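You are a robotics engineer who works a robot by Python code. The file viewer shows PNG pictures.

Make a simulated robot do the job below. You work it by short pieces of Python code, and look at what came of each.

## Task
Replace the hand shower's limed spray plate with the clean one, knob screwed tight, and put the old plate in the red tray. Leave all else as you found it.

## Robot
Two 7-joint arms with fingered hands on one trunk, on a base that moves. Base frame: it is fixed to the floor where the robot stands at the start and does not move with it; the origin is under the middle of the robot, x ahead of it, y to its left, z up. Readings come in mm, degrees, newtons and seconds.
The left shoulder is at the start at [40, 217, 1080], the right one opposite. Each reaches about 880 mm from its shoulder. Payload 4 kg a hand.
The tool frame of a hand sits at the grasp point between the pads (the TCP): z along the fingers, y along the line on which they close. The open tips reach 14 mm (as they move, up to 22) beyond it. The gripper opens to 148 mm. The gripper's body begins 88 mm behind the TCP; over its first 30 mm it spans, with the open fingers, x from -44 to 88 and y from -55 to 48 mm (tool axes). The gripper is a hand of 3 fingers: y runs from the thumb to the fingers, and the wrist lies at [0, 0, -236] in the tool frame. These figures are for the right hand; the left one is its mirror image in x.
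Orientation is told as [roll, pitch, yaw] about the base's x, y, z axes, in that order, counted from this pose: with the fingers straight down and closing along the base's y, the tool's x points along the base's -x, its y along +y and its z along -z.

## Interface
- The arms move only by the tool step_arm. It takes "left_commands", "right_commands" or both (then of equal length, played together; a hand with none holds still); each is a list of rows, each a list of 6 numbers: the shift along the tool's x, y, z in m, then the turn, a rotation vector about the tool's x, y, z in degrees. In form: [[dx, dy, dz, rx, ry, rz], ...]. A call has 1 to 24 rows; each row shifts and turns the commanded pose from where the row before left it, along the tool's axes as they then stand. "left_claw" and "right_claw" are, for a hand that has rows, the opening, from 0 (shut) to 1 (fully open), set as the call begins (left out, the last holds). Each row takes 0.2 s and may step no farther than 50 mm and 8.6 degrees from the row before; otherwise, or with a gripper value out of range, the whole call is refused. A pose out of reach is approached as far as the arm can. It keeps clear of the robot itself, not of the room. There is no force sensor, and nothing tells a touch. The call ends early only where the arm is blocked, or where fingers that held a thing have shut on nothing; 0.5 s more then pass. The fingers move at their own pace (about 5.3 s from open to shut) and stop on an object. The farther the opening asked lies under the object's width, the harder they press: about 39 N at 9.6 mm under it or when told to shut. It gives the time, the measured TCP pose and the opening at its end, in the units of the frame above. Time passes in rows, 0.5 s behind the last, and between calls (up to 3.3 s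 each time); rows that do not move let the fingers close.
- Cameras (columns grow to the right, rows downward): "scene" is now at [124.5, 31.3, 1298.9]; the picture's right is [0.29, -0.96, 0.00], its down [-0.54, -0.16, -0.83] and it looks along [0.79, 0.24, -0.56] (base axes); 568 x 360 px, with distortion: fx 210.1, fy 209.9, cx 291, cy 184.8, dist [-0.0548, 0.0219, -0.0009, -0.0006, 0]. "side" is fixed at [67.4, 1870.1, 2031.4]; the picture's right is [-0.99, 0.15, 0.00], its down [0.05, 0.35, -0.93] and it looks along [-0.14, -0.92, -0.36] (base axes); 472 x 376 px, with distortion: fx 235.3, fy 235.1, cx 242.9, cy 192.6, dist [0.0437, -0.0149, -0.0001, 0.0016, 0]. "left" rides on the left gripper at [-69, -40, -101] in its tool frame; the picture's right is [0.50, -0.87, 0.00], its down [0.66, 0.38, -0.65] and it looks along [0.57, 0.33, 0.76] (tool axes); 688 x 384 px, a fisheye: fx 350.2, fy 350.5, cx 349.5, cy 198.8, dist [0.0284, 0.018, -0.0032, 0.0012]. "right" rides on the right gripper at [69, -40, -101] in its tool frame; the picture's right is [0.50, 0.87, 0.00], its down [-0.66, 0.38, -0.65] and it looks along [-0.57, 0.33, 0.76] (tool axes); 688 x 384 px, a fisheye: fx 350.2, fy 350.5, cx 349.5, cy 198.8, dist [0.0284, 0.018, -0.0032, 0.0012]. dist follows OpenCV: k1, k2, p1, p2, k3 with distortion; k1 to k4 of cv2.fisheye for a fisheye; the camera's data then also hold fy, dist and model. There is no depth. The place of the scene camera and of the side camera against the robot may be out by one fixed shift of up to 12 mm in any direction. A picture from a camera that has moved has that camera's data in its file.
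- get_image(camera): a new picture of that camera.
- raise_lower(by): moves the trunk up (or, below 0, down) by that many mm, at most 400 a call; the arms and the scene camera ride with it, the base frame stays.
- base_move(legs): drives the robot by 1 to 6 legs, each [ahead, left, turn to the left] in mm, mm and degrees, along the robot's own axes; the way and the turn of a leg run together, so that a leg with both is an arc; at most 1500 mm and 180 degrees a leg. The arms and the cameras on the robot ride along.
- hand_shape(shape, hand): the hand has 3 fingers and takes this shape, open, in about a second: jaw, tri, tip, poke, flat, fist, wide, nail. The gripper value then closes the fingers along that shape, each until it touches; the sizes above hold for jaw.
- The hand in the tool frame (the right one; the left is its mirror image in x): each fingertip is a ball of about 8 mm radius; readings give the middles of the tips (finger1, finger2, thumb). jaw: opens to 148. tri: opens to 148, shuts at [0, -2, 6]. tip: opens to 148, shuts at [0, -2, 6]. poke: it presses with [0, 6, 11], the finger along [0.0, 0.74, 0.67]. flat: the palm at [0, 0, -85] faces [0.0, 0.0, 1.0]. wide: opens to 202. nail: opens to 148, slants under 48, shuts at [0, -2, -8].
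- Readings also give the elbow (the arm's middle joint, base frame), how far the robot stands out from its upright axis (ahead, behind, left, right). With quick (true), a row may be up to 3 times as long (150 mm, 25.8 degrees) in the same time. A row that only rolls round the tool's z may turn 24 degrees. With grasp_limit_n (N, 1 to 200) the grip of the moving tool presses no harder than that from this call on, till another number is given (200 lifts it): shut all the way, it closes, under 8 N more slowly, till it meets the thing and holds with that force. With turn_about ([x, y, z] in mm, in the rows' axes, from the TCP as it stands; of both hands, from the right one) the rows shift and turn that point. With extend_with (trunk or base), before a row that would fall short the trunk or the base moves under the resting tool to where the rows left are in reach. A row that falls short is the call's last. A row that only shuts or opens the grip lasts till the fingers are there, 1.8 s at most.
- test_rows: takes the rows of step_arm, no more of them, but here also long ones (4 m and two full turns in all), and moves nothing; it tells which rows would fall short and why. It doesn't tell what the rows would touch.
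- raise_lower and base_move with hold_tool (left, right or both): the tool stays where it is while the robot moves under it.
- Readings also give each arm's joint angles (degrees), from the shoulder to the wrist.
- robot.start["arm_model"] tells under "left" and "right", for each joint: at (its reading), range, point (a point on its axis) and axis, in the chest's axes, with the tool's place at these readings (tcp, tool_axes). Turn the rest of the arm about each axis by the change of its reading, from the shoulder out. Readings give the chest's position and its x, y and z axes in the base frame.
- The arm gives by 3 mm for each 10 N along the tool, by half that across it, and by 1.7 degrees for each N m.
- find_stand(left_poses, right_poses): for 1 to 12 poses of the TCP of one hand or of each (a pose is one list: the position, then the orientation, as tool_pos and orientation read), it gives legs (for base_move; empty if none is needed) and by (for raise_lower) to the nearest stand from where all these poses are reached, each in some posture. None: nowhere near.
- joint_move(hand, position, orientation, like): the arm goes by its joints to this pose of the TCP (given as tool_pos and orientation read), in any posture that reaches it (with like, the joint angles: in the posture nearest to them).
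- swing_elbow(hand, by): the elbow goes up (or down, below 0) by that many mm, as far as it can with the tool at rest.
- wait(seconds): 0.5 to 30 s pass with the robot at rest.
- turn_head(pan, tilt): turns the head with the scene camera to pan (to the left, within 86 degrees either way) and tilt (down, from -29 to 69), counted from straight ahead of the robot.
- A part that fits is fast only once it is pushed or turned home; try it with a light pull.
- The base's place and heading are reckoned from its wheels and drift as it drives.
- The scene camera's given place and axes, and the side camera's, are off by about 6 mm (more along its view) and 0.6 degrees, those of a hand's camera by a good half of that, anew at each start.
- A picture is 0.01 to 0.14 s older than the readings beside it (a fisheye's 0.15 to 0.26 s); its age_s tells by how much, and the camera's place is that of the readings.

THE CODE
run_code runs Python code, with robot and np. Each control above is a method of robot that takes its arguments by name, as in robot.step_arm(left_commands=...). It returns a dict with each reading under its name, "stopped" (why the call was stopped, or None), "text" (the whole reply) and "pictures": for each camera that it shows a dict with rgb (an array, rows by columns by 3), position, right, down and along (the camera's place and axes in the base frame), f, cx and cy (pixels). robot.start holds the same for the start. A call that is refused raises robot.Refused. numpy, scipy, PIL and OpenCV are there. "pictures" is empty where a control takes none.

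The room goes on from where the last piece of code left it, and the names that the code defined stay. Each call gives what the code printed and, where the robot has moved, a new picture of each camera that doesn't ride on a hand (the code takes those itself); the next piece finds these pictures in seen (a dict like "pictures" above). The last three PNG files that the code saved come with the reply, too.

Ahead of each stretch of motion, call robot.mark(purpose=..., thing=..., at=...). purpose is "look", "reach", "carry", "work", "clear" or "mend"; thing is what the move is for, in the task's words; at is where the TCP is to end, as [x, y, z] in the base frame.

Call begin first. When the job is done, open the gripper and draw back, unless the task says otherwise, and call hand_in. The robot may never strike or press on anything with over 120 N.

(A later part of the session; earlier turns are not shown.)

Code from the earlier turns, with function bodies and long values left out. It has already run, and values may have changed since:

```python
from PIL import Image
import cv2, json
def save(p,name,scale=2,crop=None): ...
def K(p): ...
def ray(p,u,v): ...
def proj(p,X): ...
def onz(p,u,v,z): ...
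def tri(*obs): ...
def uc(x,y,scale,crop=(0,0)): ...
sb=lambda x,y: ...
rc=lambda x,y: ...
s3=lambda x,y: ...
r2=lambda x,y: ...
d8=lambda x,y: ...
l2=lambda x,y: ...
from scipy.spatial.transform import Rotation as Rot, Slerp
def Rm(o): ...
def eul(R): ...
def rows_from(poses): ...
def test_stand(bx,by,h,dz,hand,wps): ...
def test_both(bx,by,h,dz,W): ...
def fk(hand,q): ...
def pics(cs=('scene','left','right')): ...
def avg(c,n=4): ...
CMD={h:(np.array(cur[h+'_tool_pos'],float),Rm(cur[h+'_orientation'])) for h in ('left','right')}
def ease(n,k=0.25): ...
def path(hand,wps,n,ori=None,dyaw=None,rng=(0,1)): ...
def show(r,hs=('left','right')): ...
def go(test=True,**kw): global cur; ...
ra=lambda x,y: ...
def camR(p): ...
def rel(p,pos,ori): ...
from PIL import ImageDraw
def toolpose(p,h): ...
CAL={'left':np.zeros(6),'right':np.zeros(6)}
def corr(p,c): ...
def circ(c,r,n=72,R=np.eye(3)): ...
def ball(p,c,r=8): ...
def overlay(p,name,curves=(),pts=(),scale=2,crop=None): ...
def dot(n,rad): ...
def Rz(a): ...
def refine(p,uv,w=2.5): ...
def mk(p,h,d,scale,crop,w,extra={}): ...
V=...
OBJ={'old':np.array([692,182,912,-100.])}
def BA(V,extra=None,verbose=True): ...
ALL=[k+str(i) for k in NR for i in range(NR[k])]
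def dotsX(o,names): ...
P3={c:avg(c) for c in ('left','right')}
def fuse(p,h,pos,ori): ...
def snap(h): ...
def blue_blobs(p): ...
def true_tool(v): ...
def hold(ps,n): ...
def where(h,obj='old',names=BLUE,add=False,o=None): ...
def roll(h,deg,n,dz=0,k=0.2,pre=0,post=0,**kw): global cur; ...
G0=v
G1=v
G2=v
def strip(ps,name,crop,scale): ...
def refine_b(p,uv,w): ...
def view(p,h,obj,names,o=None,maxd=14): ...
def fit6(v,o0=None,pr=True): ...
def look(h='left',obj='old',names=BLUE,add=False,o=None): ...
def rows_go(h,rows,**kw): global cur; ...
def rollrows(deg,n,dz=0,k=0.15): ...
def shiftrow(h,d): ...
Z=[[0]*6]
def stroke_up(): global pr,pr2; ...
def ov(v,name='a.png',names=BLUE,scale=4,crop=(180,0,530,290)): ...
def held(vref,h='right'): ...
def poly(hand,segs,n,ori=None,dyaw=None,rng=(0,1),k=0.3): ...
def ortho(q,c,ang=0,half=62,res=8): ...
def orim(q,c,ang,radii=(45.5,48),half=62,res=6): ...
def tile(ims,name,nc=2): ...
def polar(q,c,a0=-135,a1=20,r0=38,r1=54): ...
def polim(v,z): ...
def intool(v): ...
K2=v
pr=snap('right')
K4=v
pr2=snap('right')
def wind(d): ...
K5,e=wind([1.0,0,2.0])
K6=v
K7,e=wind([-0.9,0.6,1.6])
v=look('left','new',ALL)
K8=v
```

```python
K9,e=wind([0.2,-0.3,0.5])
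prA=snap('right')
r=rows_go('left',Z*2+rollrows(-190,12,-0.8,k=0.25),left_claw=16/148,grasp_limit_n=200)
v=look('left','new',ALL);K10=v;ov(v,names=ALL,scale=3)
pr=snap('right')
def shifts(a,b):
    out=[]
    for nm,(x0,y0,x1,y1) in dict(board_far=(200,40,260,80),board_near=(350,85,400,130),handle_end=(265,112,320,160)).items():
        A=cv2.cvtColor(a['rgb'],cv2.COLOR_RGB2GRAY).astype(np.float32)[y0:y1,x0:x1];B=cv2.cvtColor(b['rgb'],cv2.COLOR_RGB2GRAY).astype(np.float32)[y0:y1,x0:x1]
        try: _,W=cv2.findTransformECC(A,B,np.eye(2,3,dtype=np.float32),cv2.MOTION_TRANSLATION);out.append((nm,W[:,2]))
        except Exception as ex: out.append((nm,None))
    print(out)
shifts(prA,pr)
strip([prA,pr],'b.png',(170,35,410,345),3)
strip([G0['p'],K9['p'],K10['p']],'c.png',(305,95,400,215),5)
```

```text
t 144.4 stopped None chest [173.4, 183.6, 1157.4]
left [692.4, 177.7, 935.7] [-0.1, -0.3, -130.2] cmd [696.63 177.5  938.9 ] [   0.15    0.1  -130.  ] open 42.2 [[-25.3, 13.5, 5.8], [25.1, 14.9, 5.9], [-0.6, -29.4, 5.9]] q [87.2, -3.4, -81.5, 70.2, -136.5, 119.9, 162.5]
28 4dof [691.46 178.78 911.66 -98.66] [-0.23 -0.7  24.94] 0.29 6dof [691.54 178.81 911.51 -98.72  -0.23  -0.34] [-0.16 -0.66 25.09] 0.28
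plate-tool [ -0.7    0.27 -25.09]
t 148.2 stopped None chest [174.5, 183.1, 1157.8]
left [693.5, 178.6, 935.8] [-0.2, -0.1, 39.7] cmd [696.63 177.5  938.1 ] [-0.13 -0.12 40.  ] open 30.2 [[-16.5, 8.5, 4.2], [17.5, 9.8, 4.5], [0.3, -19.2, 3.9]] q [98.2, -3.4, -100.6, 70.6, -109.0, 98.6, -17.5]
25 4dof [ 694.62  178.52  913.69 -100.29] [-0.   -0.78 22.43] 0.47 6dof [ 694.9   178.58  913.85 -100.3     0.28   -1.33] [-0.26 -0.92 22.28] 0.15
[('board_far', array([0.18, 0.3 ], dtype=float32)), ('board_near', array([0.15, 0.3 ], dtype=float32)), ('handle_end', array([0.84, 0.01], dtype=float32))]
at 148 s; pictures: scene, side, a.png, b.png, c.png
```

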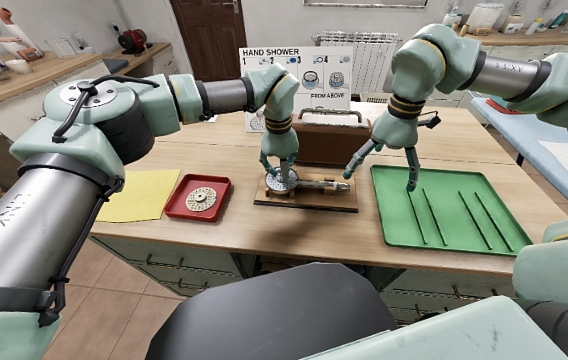

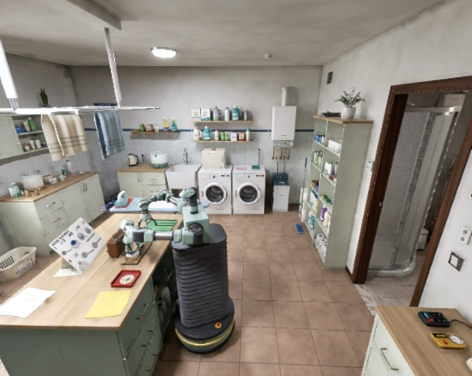

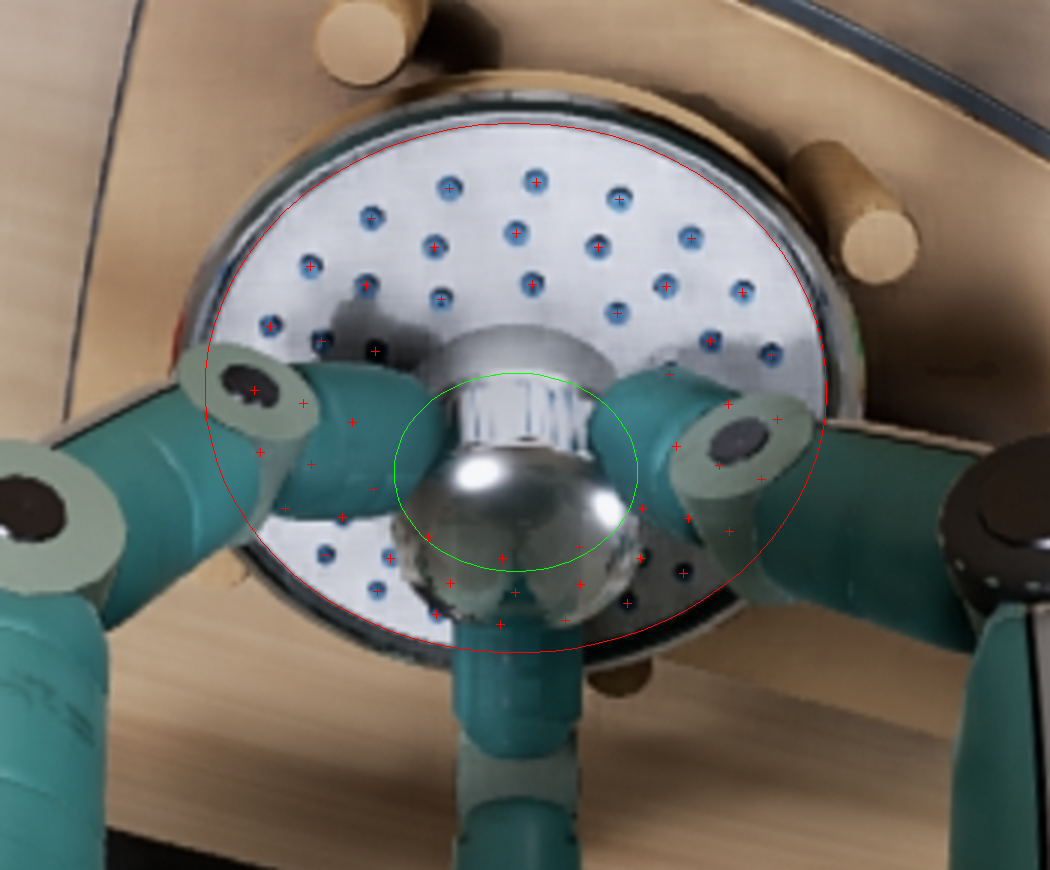

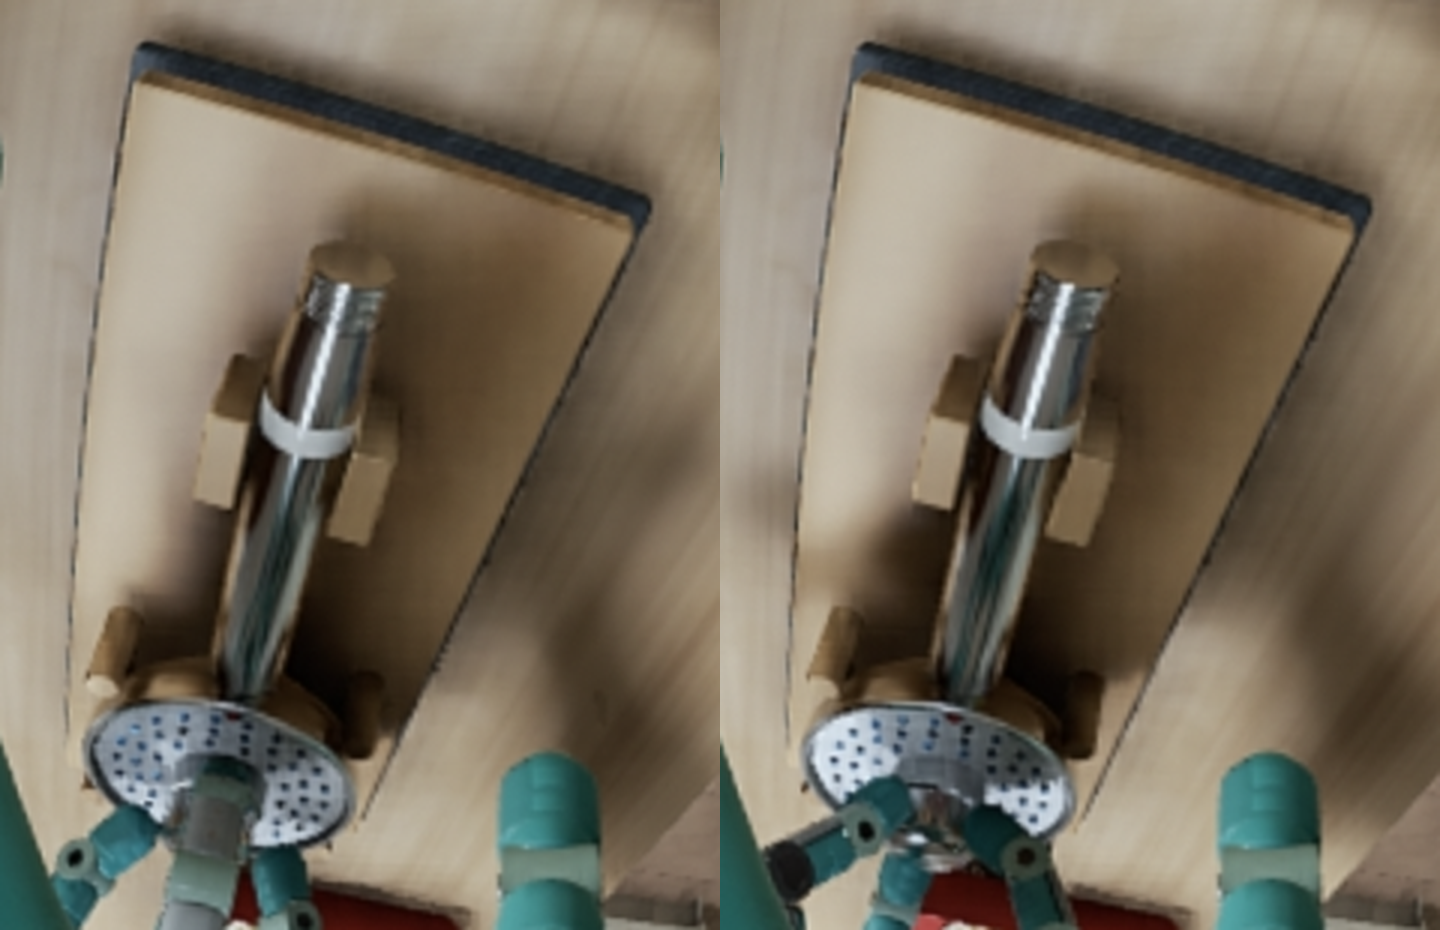

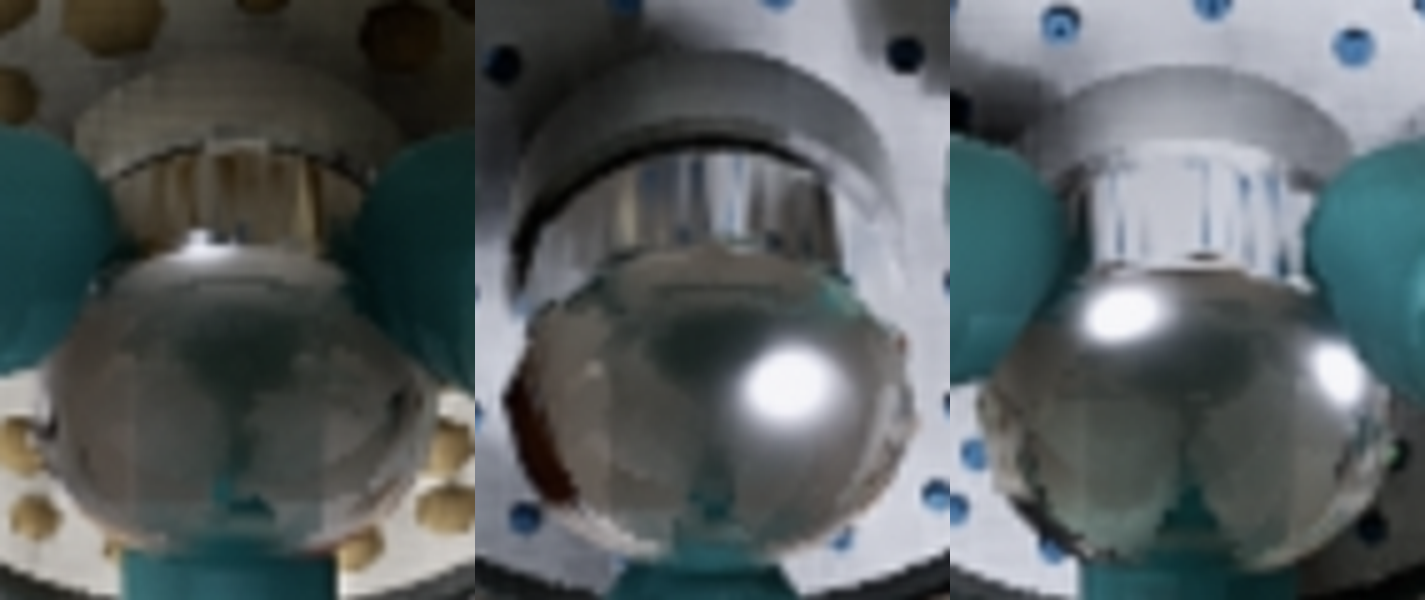

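```python
def more(deg,n,dz,ref):
    r=rows_go('left',rollrows(-deg,n,dz,k=0.25))
    v=look('left','new',ALL);ov(v,names=ALL,scale=3)
    t,R=toolpose(v['p'],'left');print('yaw lag',eul(R)[2]-eul(CMD['left'][1])[2],'tip angles',np.degrees(np.arctan2(v['p']['tips'][:,1],v['p']['tips'][:,0])))
    v['pr']=snap('right');shifts(prA,v['pr'])
    strip([prA,v['pr']],'b.png',(170,35,410,345),2)
    strip([ref['p'],v['p']],'c.png',(290,95,415,225),6)
    return v
K11=more(70,7,-0.6,K10)
```

```text
t 150.3 stopped None chest [173.3, 181.3, 1156.8]
left [694.6, 177.2, 934.7] [0.6, -0.2, -29.4] cmd [696.63 177.5  937.5 ] [  0.07  -0.17 -30.  ] open 28.9 [[-7.7, 19.2, 3.1], [22.4, -0.1, 3.6], [0.0, -16.9, 3.0]] q [100.7, -4.4, -104.6, 70.3, -104.0, 95.0, -85.6]
25 4dof [693.91 179.4  913.95 -99.49] [ 1.61  0.85 21.25] 0.84 6dof [ 694.14  179.32  913.65 -100.27   -0.11   -3.06] [ 1.36  0.89 21.55] 0.18
yaw lag 0.5507579995196323 tip angles [111.85  -0.26 -90.  ]
[('board_far', array([0.02, 0.64], dtype=float32)), ('board_near', array([-0.01,  0.49], dtype=float32)), ('handle_end', array([0.43, 2.53], dtype=float32))]
at 150 s; pictures: scene, side, a.png, b.png, c.png
```

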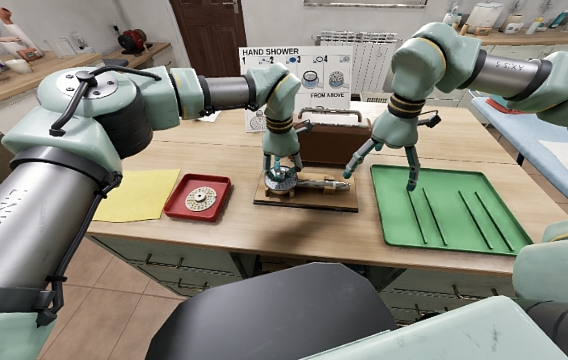

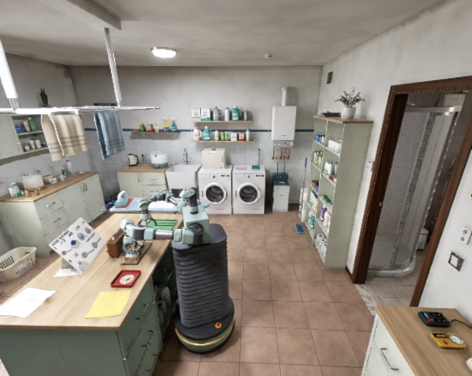

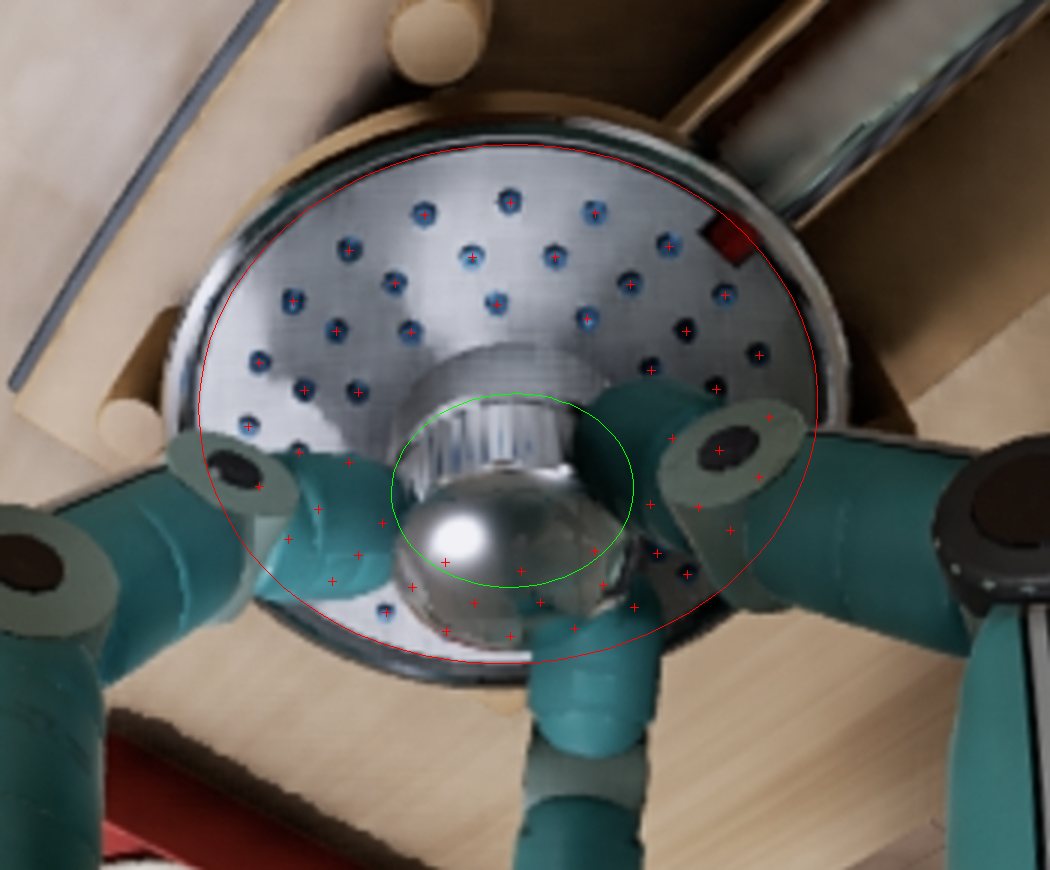

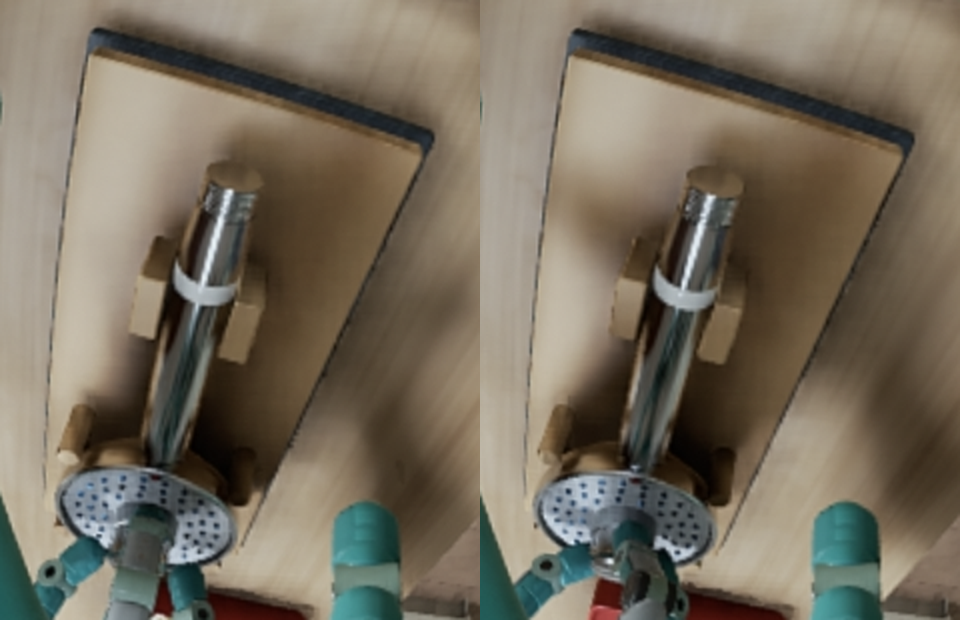

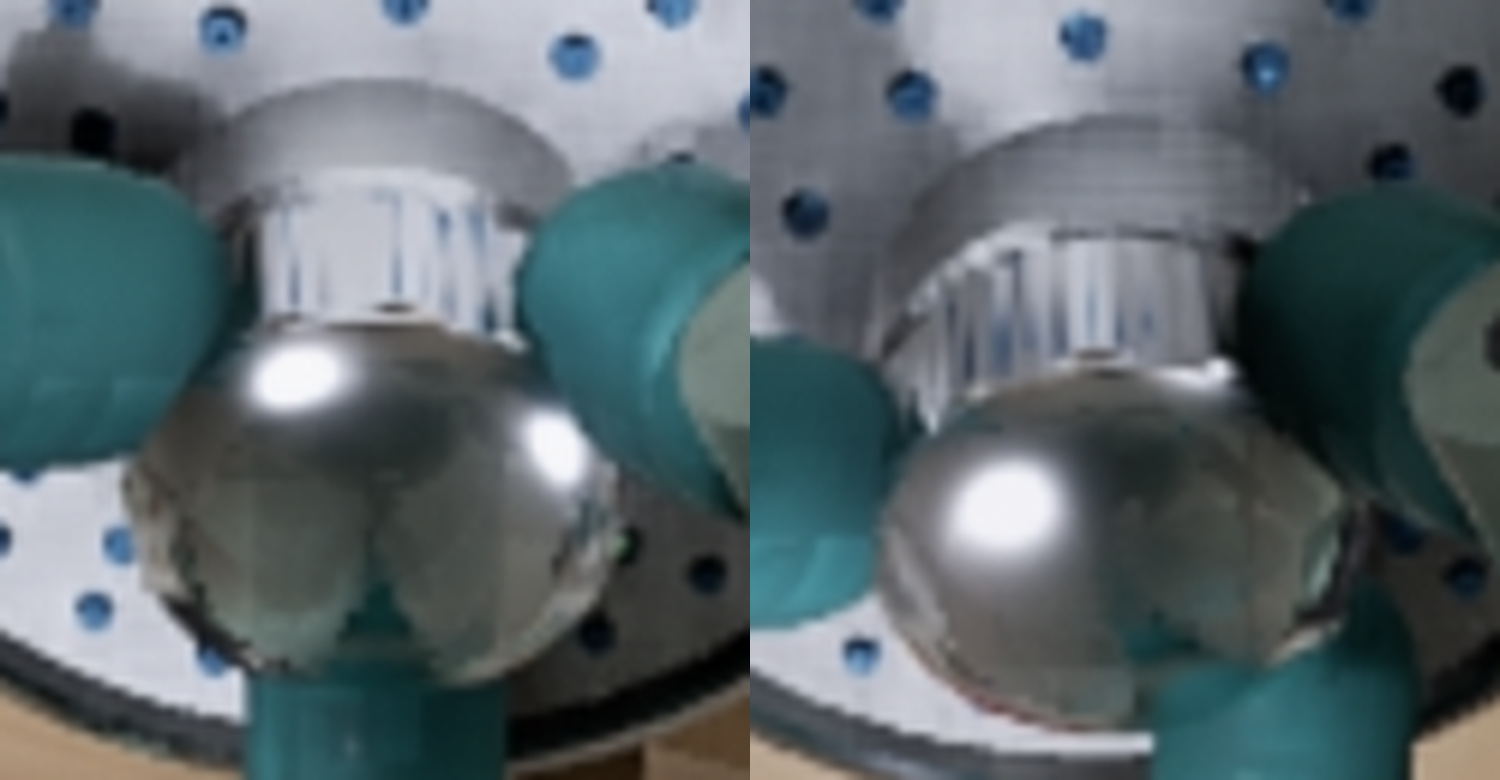

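```python
def plateR(f): return Rot.from_rotvec([f[4],f[5],0],degrees=True).as_matrix()@Rz(f[3])
def knob_ortho(v,z=26.5,half=20,res=18):
    f=v['fit'];g=(np.arange(2*half*res)+0.5)/res-half;U,W=np.meshgrid(g,-g)
    X=np.c_[U.ravel(),W.ravel(),0*U.ravel()+z]@plateR(f).T+f[:3]
    uv=proj(v['q'],X).astype(np.float32).reshape(U.shape+(2,))
    a=cv2.remap(v['q']['rgb'],uv[...,0],uv[...,1],cv2.INTER_CUBIC);a=(255*(a/255.)**0.65).astype(np.uint8)
    im=Image.fromarray(a);d=ImageDraw.Draw(im);m=half*res
    for k in range(0,360,10):
        c,s=np.cos(np.radians(k)),np.sin(np.radians(k));d.line([m+16*res*c,m-16*res*s,m+(17.5 if k%30==0 else 16.6)*res*c,m-(17.5 if k%30==0 else 16.6)*res*s],fill='red')
        if k%30==0:d.text((m+18.5*res*c-8,m-18.5*res*s-5),str(k),fill='red')
    return im
for g in (G0,G1,V[3]):
    g['fit']=fit6(g,OBJ['old'],pr=False);g['q']=corr(g['p'],CAL['left'])
tile([knob_ortho(x) for x in (V[3],K9,K10,K11)],'a.png')
```

```text
at 150 s; pictures: a.png
```

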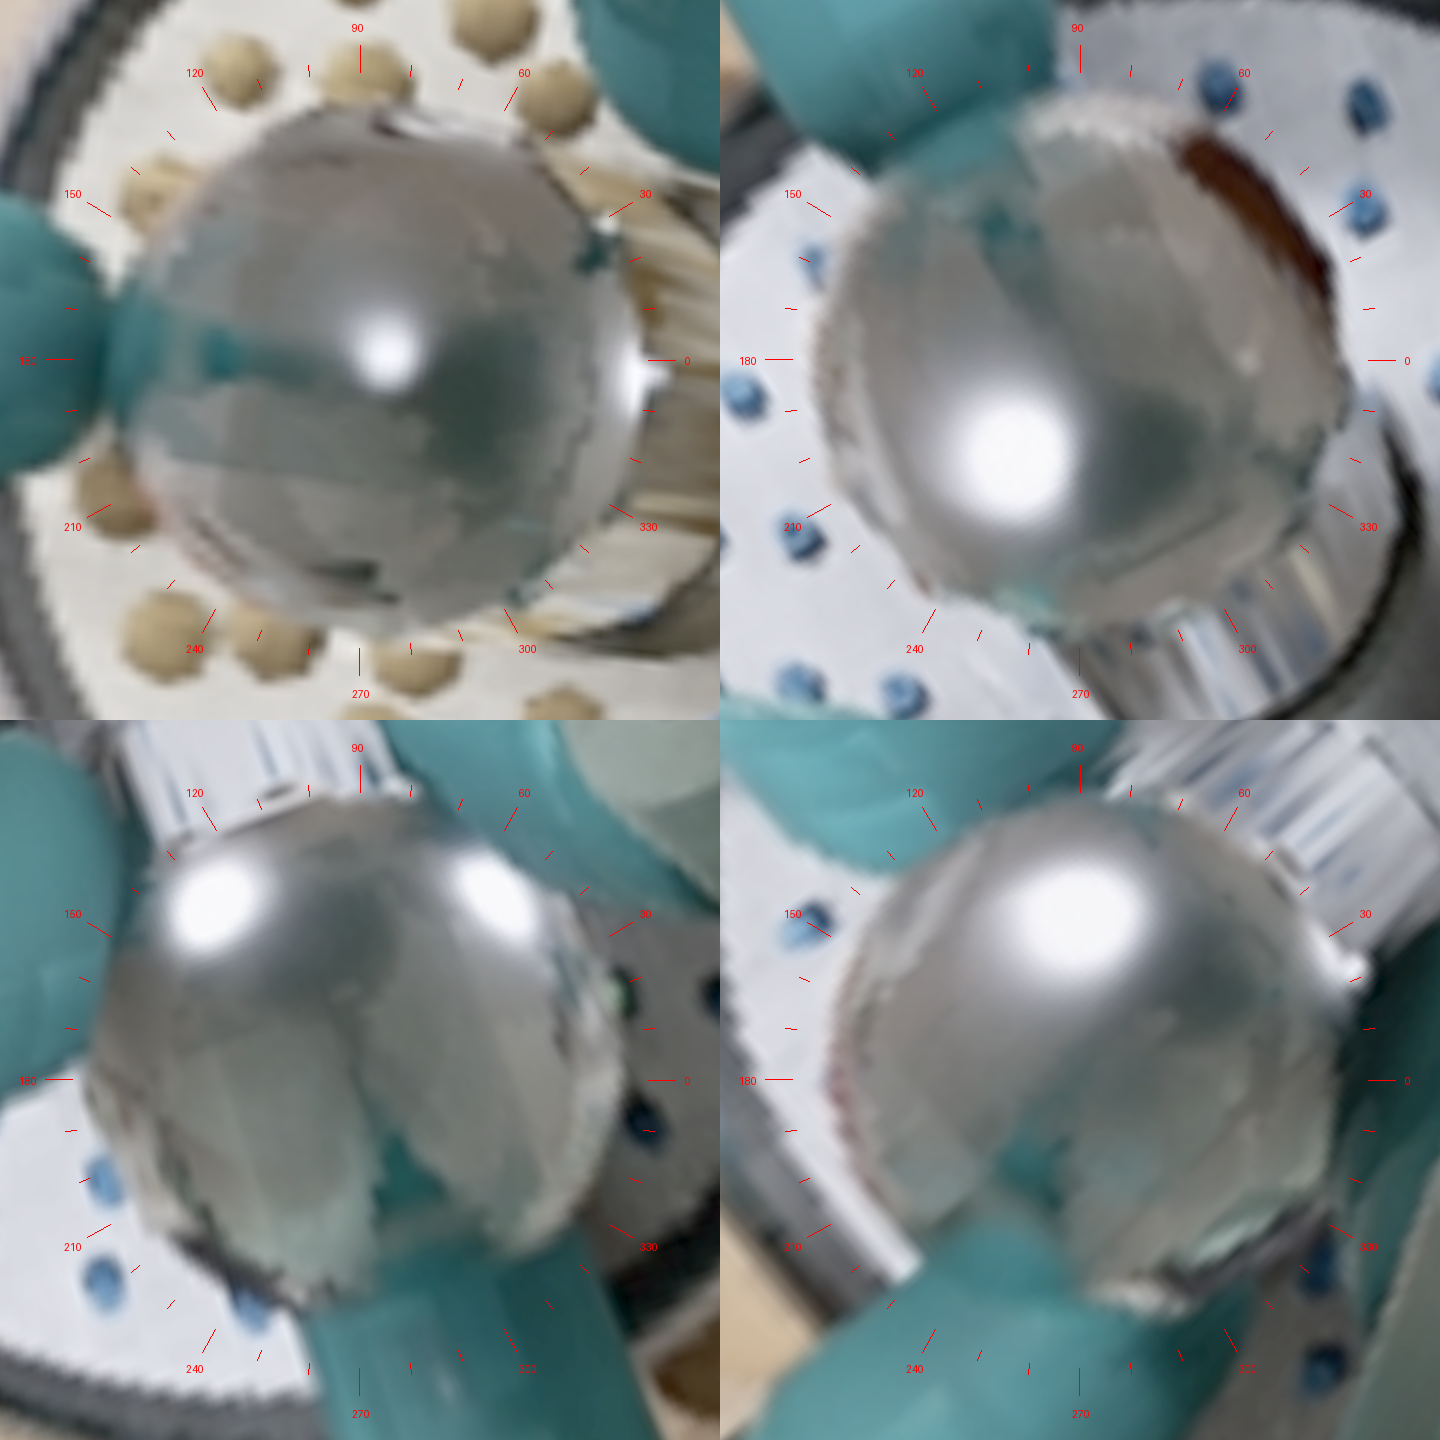

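```python
K12=more(20,4,-1.0,K11)
tile([knob_ortho(x) for x in (K11,K12)],'b.png')
```

```text
t 151.8 stopped None chest [172.7, 184.3, 1157.7]
left [690.7, 179.8, 933.7] [0.1, 0.3, -50.6] cmd [696.63 177.5  936.5 ] [  0.12  -0.13 -50.  ] open 26.8 [[-10.2, 23.4, 3.0], [12.7, -4.6, 0.1], [-0.5, -14.0, 1.9]] q [101.1, -4.3, -105.7, 70.6, -102.2, 94.1, -106.6]
25 4dof [ 695.73  176.94  912.56 -101.49] [-6.31  1.86 21.45] 0.88 6dof [ 695.52  176.69  914.02 -100.27    1.21    4.6 ] [-6.36  1.54 19.99] 0.19
yaw lag -0.5738581956630782 tip angles [113.55 -19.91 -92.05]
[('board_far', array([-0.3 , -1.75], dtype=float32)), ('board_near', array([-0.13, -1.42], dtype=float32)), ('handle_end', array([-2.29,  0.36], dtype=float32))]
at 152 s; pictures: scene, side, a.png, c.png, b.png
```

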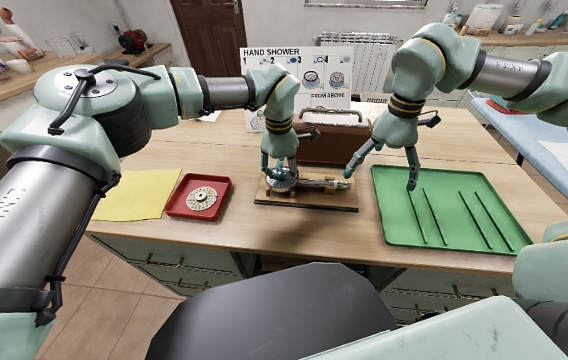

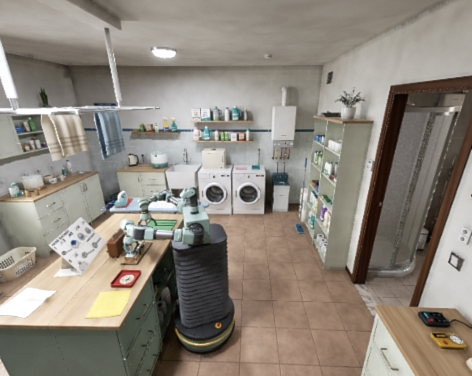

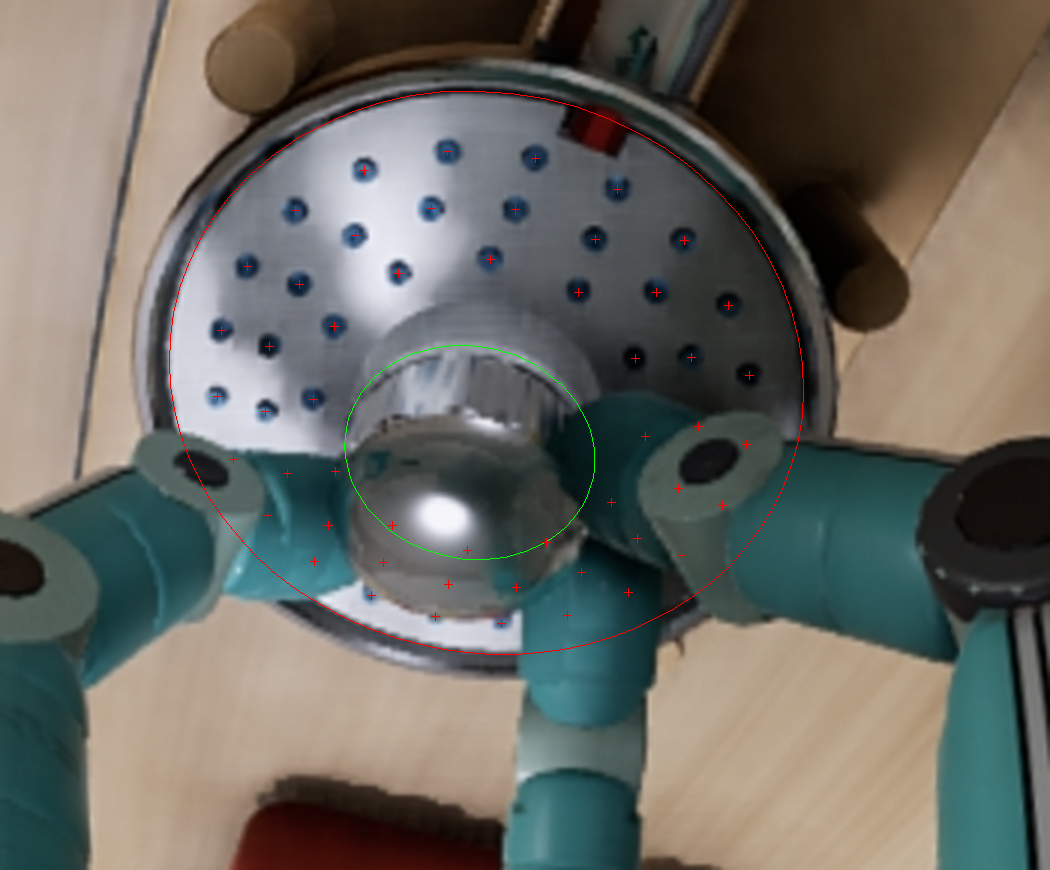

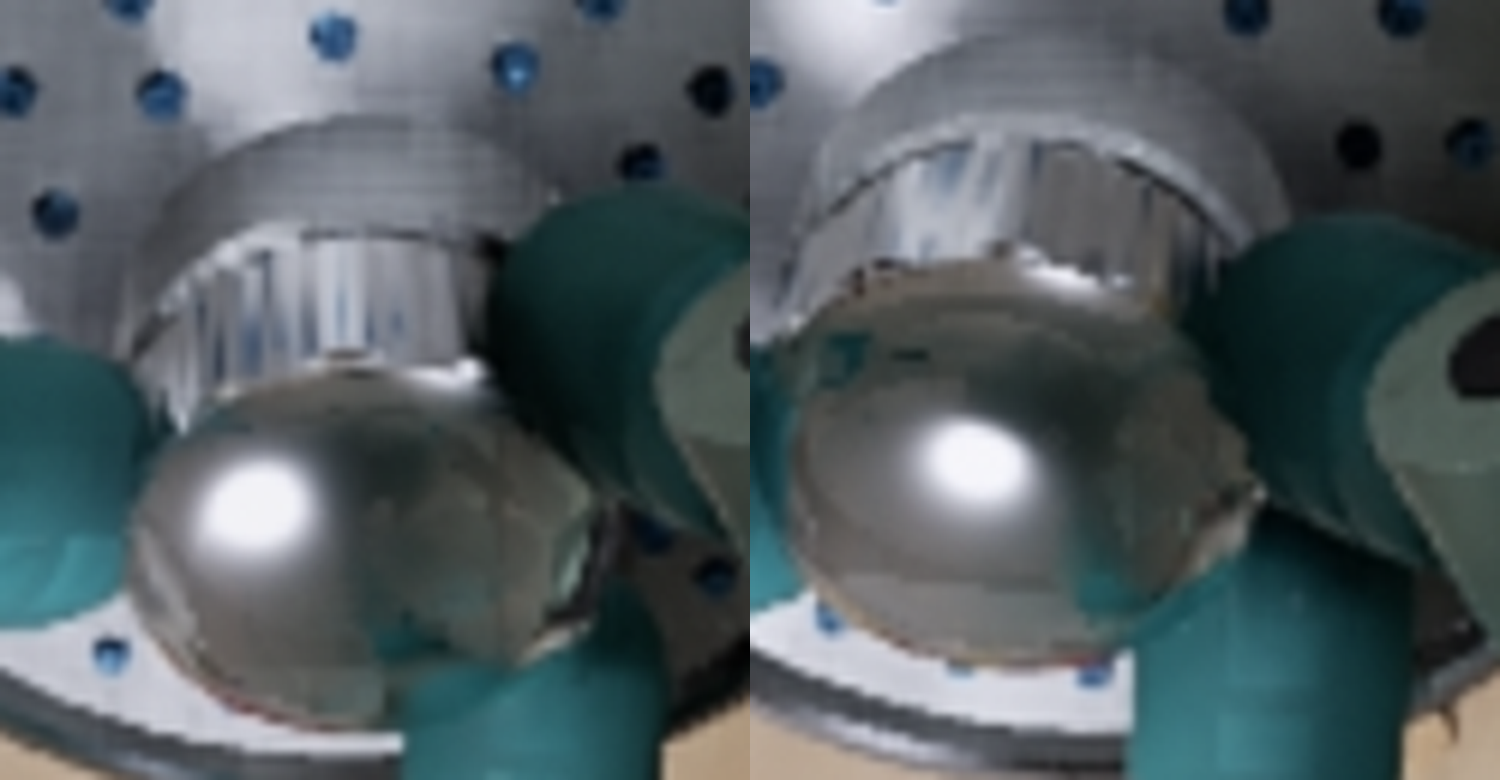

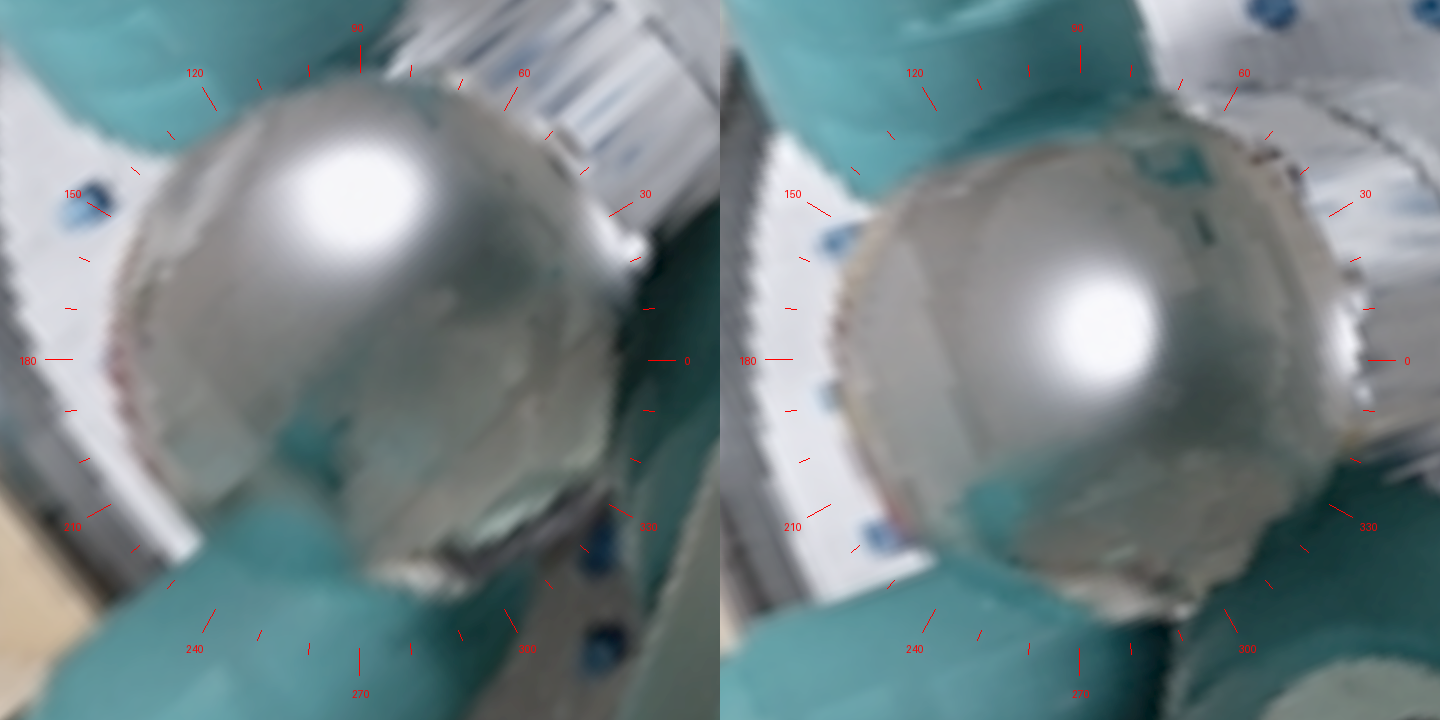

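```python
robot.mark(purpose='clear',thing='knob',at=[694,178,937])
r=rows_go('left',Z*2+shiftrow('left',[0,0,3]),left_claw=56/148)
v=look('left','new',ALL,o=np.array([693.5,178,912.3,-100.3]));K13=v;ov(v,names=ALL,scale=3)
pr=snap('right');shifts(prA,pr)
strip([prA,pr],'c.png',(170,35,410,345),2)
tile([knob_ortho(x) for x in (V[3],K13)],'b.png')
```

```text
t 153.7 stopped None chest [173.9, 182.8, 1155.9]
left [692.5, 179.4, 937.6] [0.0, 0.2, -50.2] cmd [696.63 177.5  939.5 ] [  0.12  -0.13 -50.  ] open 55.9 [[-31.1, 17.0, 6.2], [31.1, 18.4, 5.4], [0.3, -36.5, 5.6]] q [101.6, -4.4, -105.5, 70.2, -101.9, 94.5, -106.7]
37 4dof [ 694.68  177.8   912.58 -100.39] [-2.43  1.42 25.04] 0.36 6dof [ 694.66  177.89  912.43 -100.46    0.37   -0.28] [-2.34  1.46 25.19] 0.32
[('board_far', array([ 0.09, -0.  ], dtype=float32)), ('board_near', array([0.07, 0.02], dtype=float32)), ('handle_end', array([0.97, 0.2 ], dtype=float32))]
at 154 s; pictures: scene, side, a.png, c.png, b.png
```

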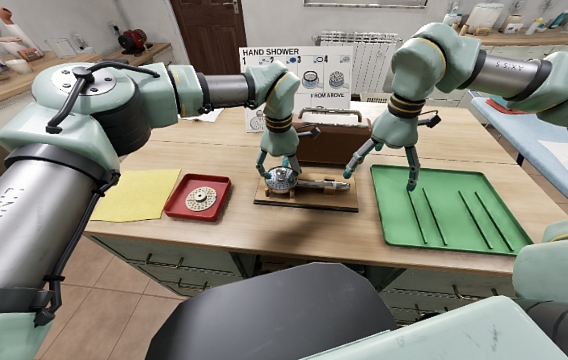

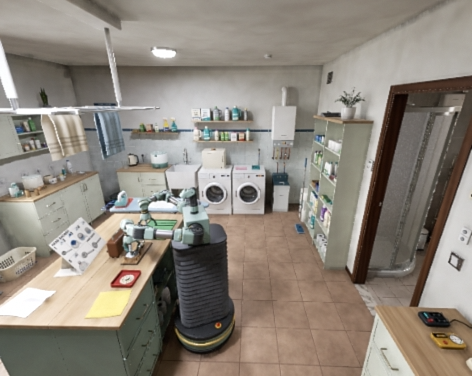

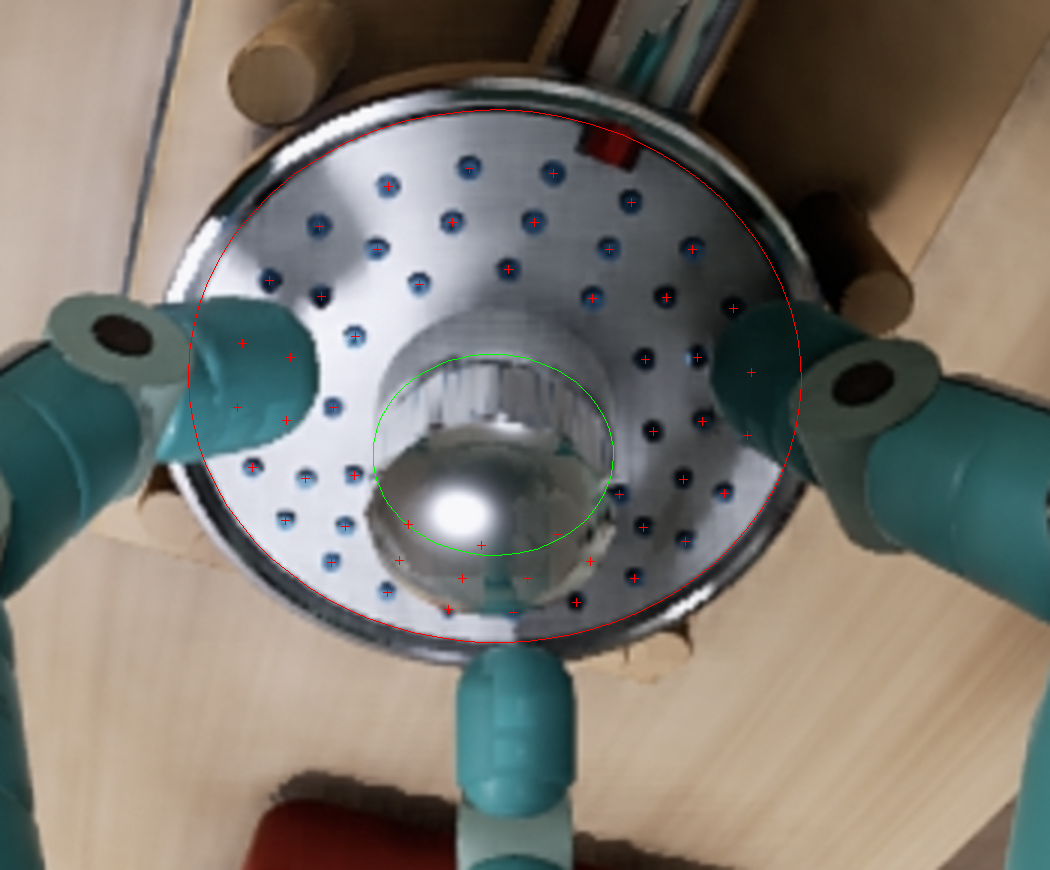

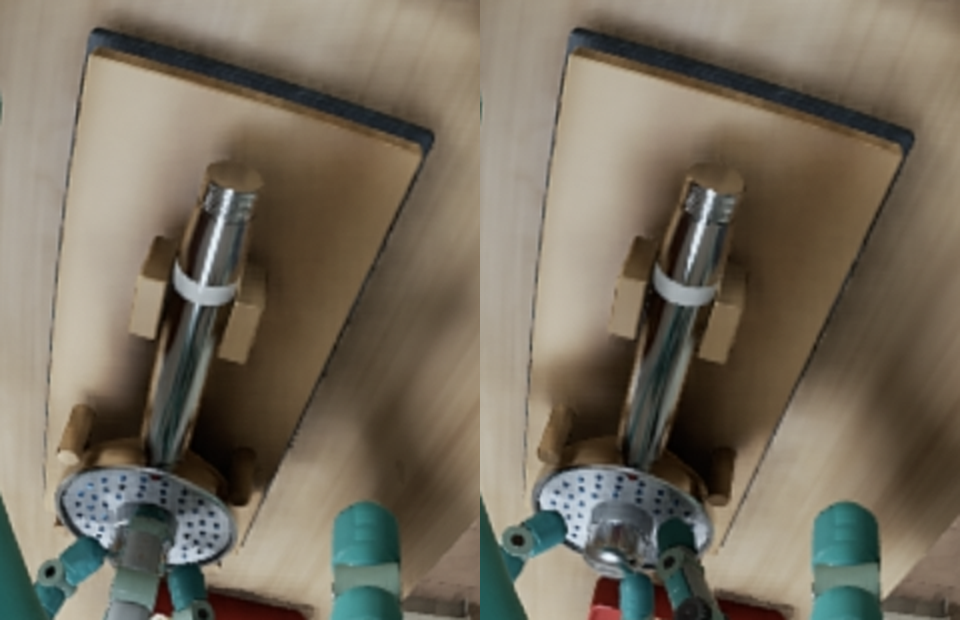

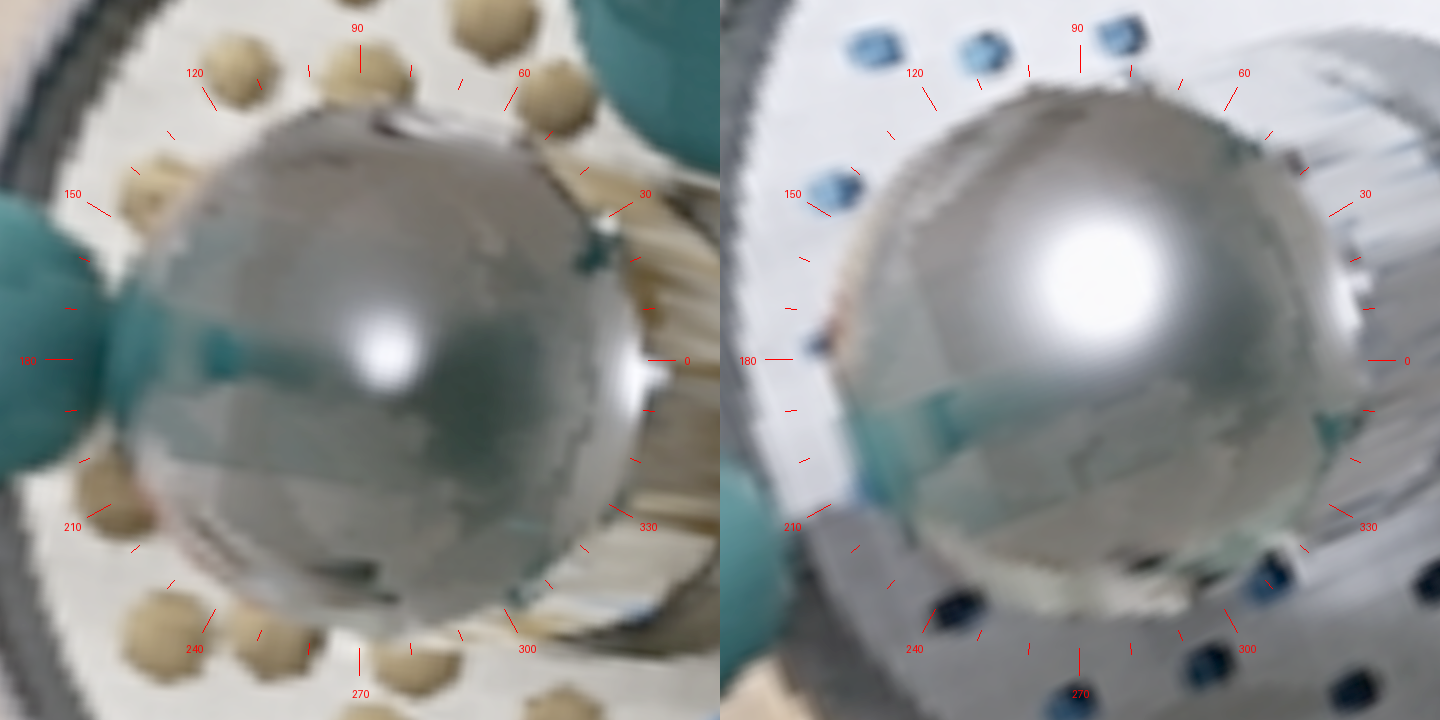

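```python
for g in (V[6],V[7],V[8],V[9],G2):
    g['fit']=fit6(g,OBJ['old'],pr=False);g['q']=corr(g['p'],CAL['left'])
tile([knob_ortho(x,res=13) for x in (G1,V[6],V[7],K7,K9,K13)],'a.png',3)
def side_unwrap(v,r=15,res=22):
    f=v['fit'];R=plateR(f);cam=R.T@(v['q']['position']-f[:3]);a0=np.degrees(np.arctan2(cam[1],cam[0]))
    A,Zz=np.meshgrid(np.radians(a0+np.arange(-45,45,0.25)),np.arange(30,-3,-1/res))
    X=np.c_[(r*np.cos(A)).ravel(),(r*np.sin(A)).ravel(),Zz.ravel()]@R.T+f[:3]
    uv=proj(v['q'],X).astype(np.float32).reshape(A.shape+(2,))
    a=cv2.remap(v['q']['rgb'],uv[...,0],uv[...,1],cv2.INTER_CUBIC);im=Image.fromarray((255*(a/255.)**0.65).astype(np.uint8));d=ImageDraw.Draw(im)
    for z in range(0,30,2): d.line([0,(30-z)*res,12,(30-z)*res],fill='red');d.line([175,(30-z)*res,185,(30-z)*res],fill='red');d.text((14,(30-z)*res-5),str(z),fill='red')
    return im
tile([side_unwrap(x) for x in (V[3],G0,G1,V[6],K8,K11,K12,K13)],'b.png',4)
strip([P3['right'],pr],'c.png',(212,268,275,330),12)
```

```text
at 154 s; pictures: a.png, b.png, c.png
```

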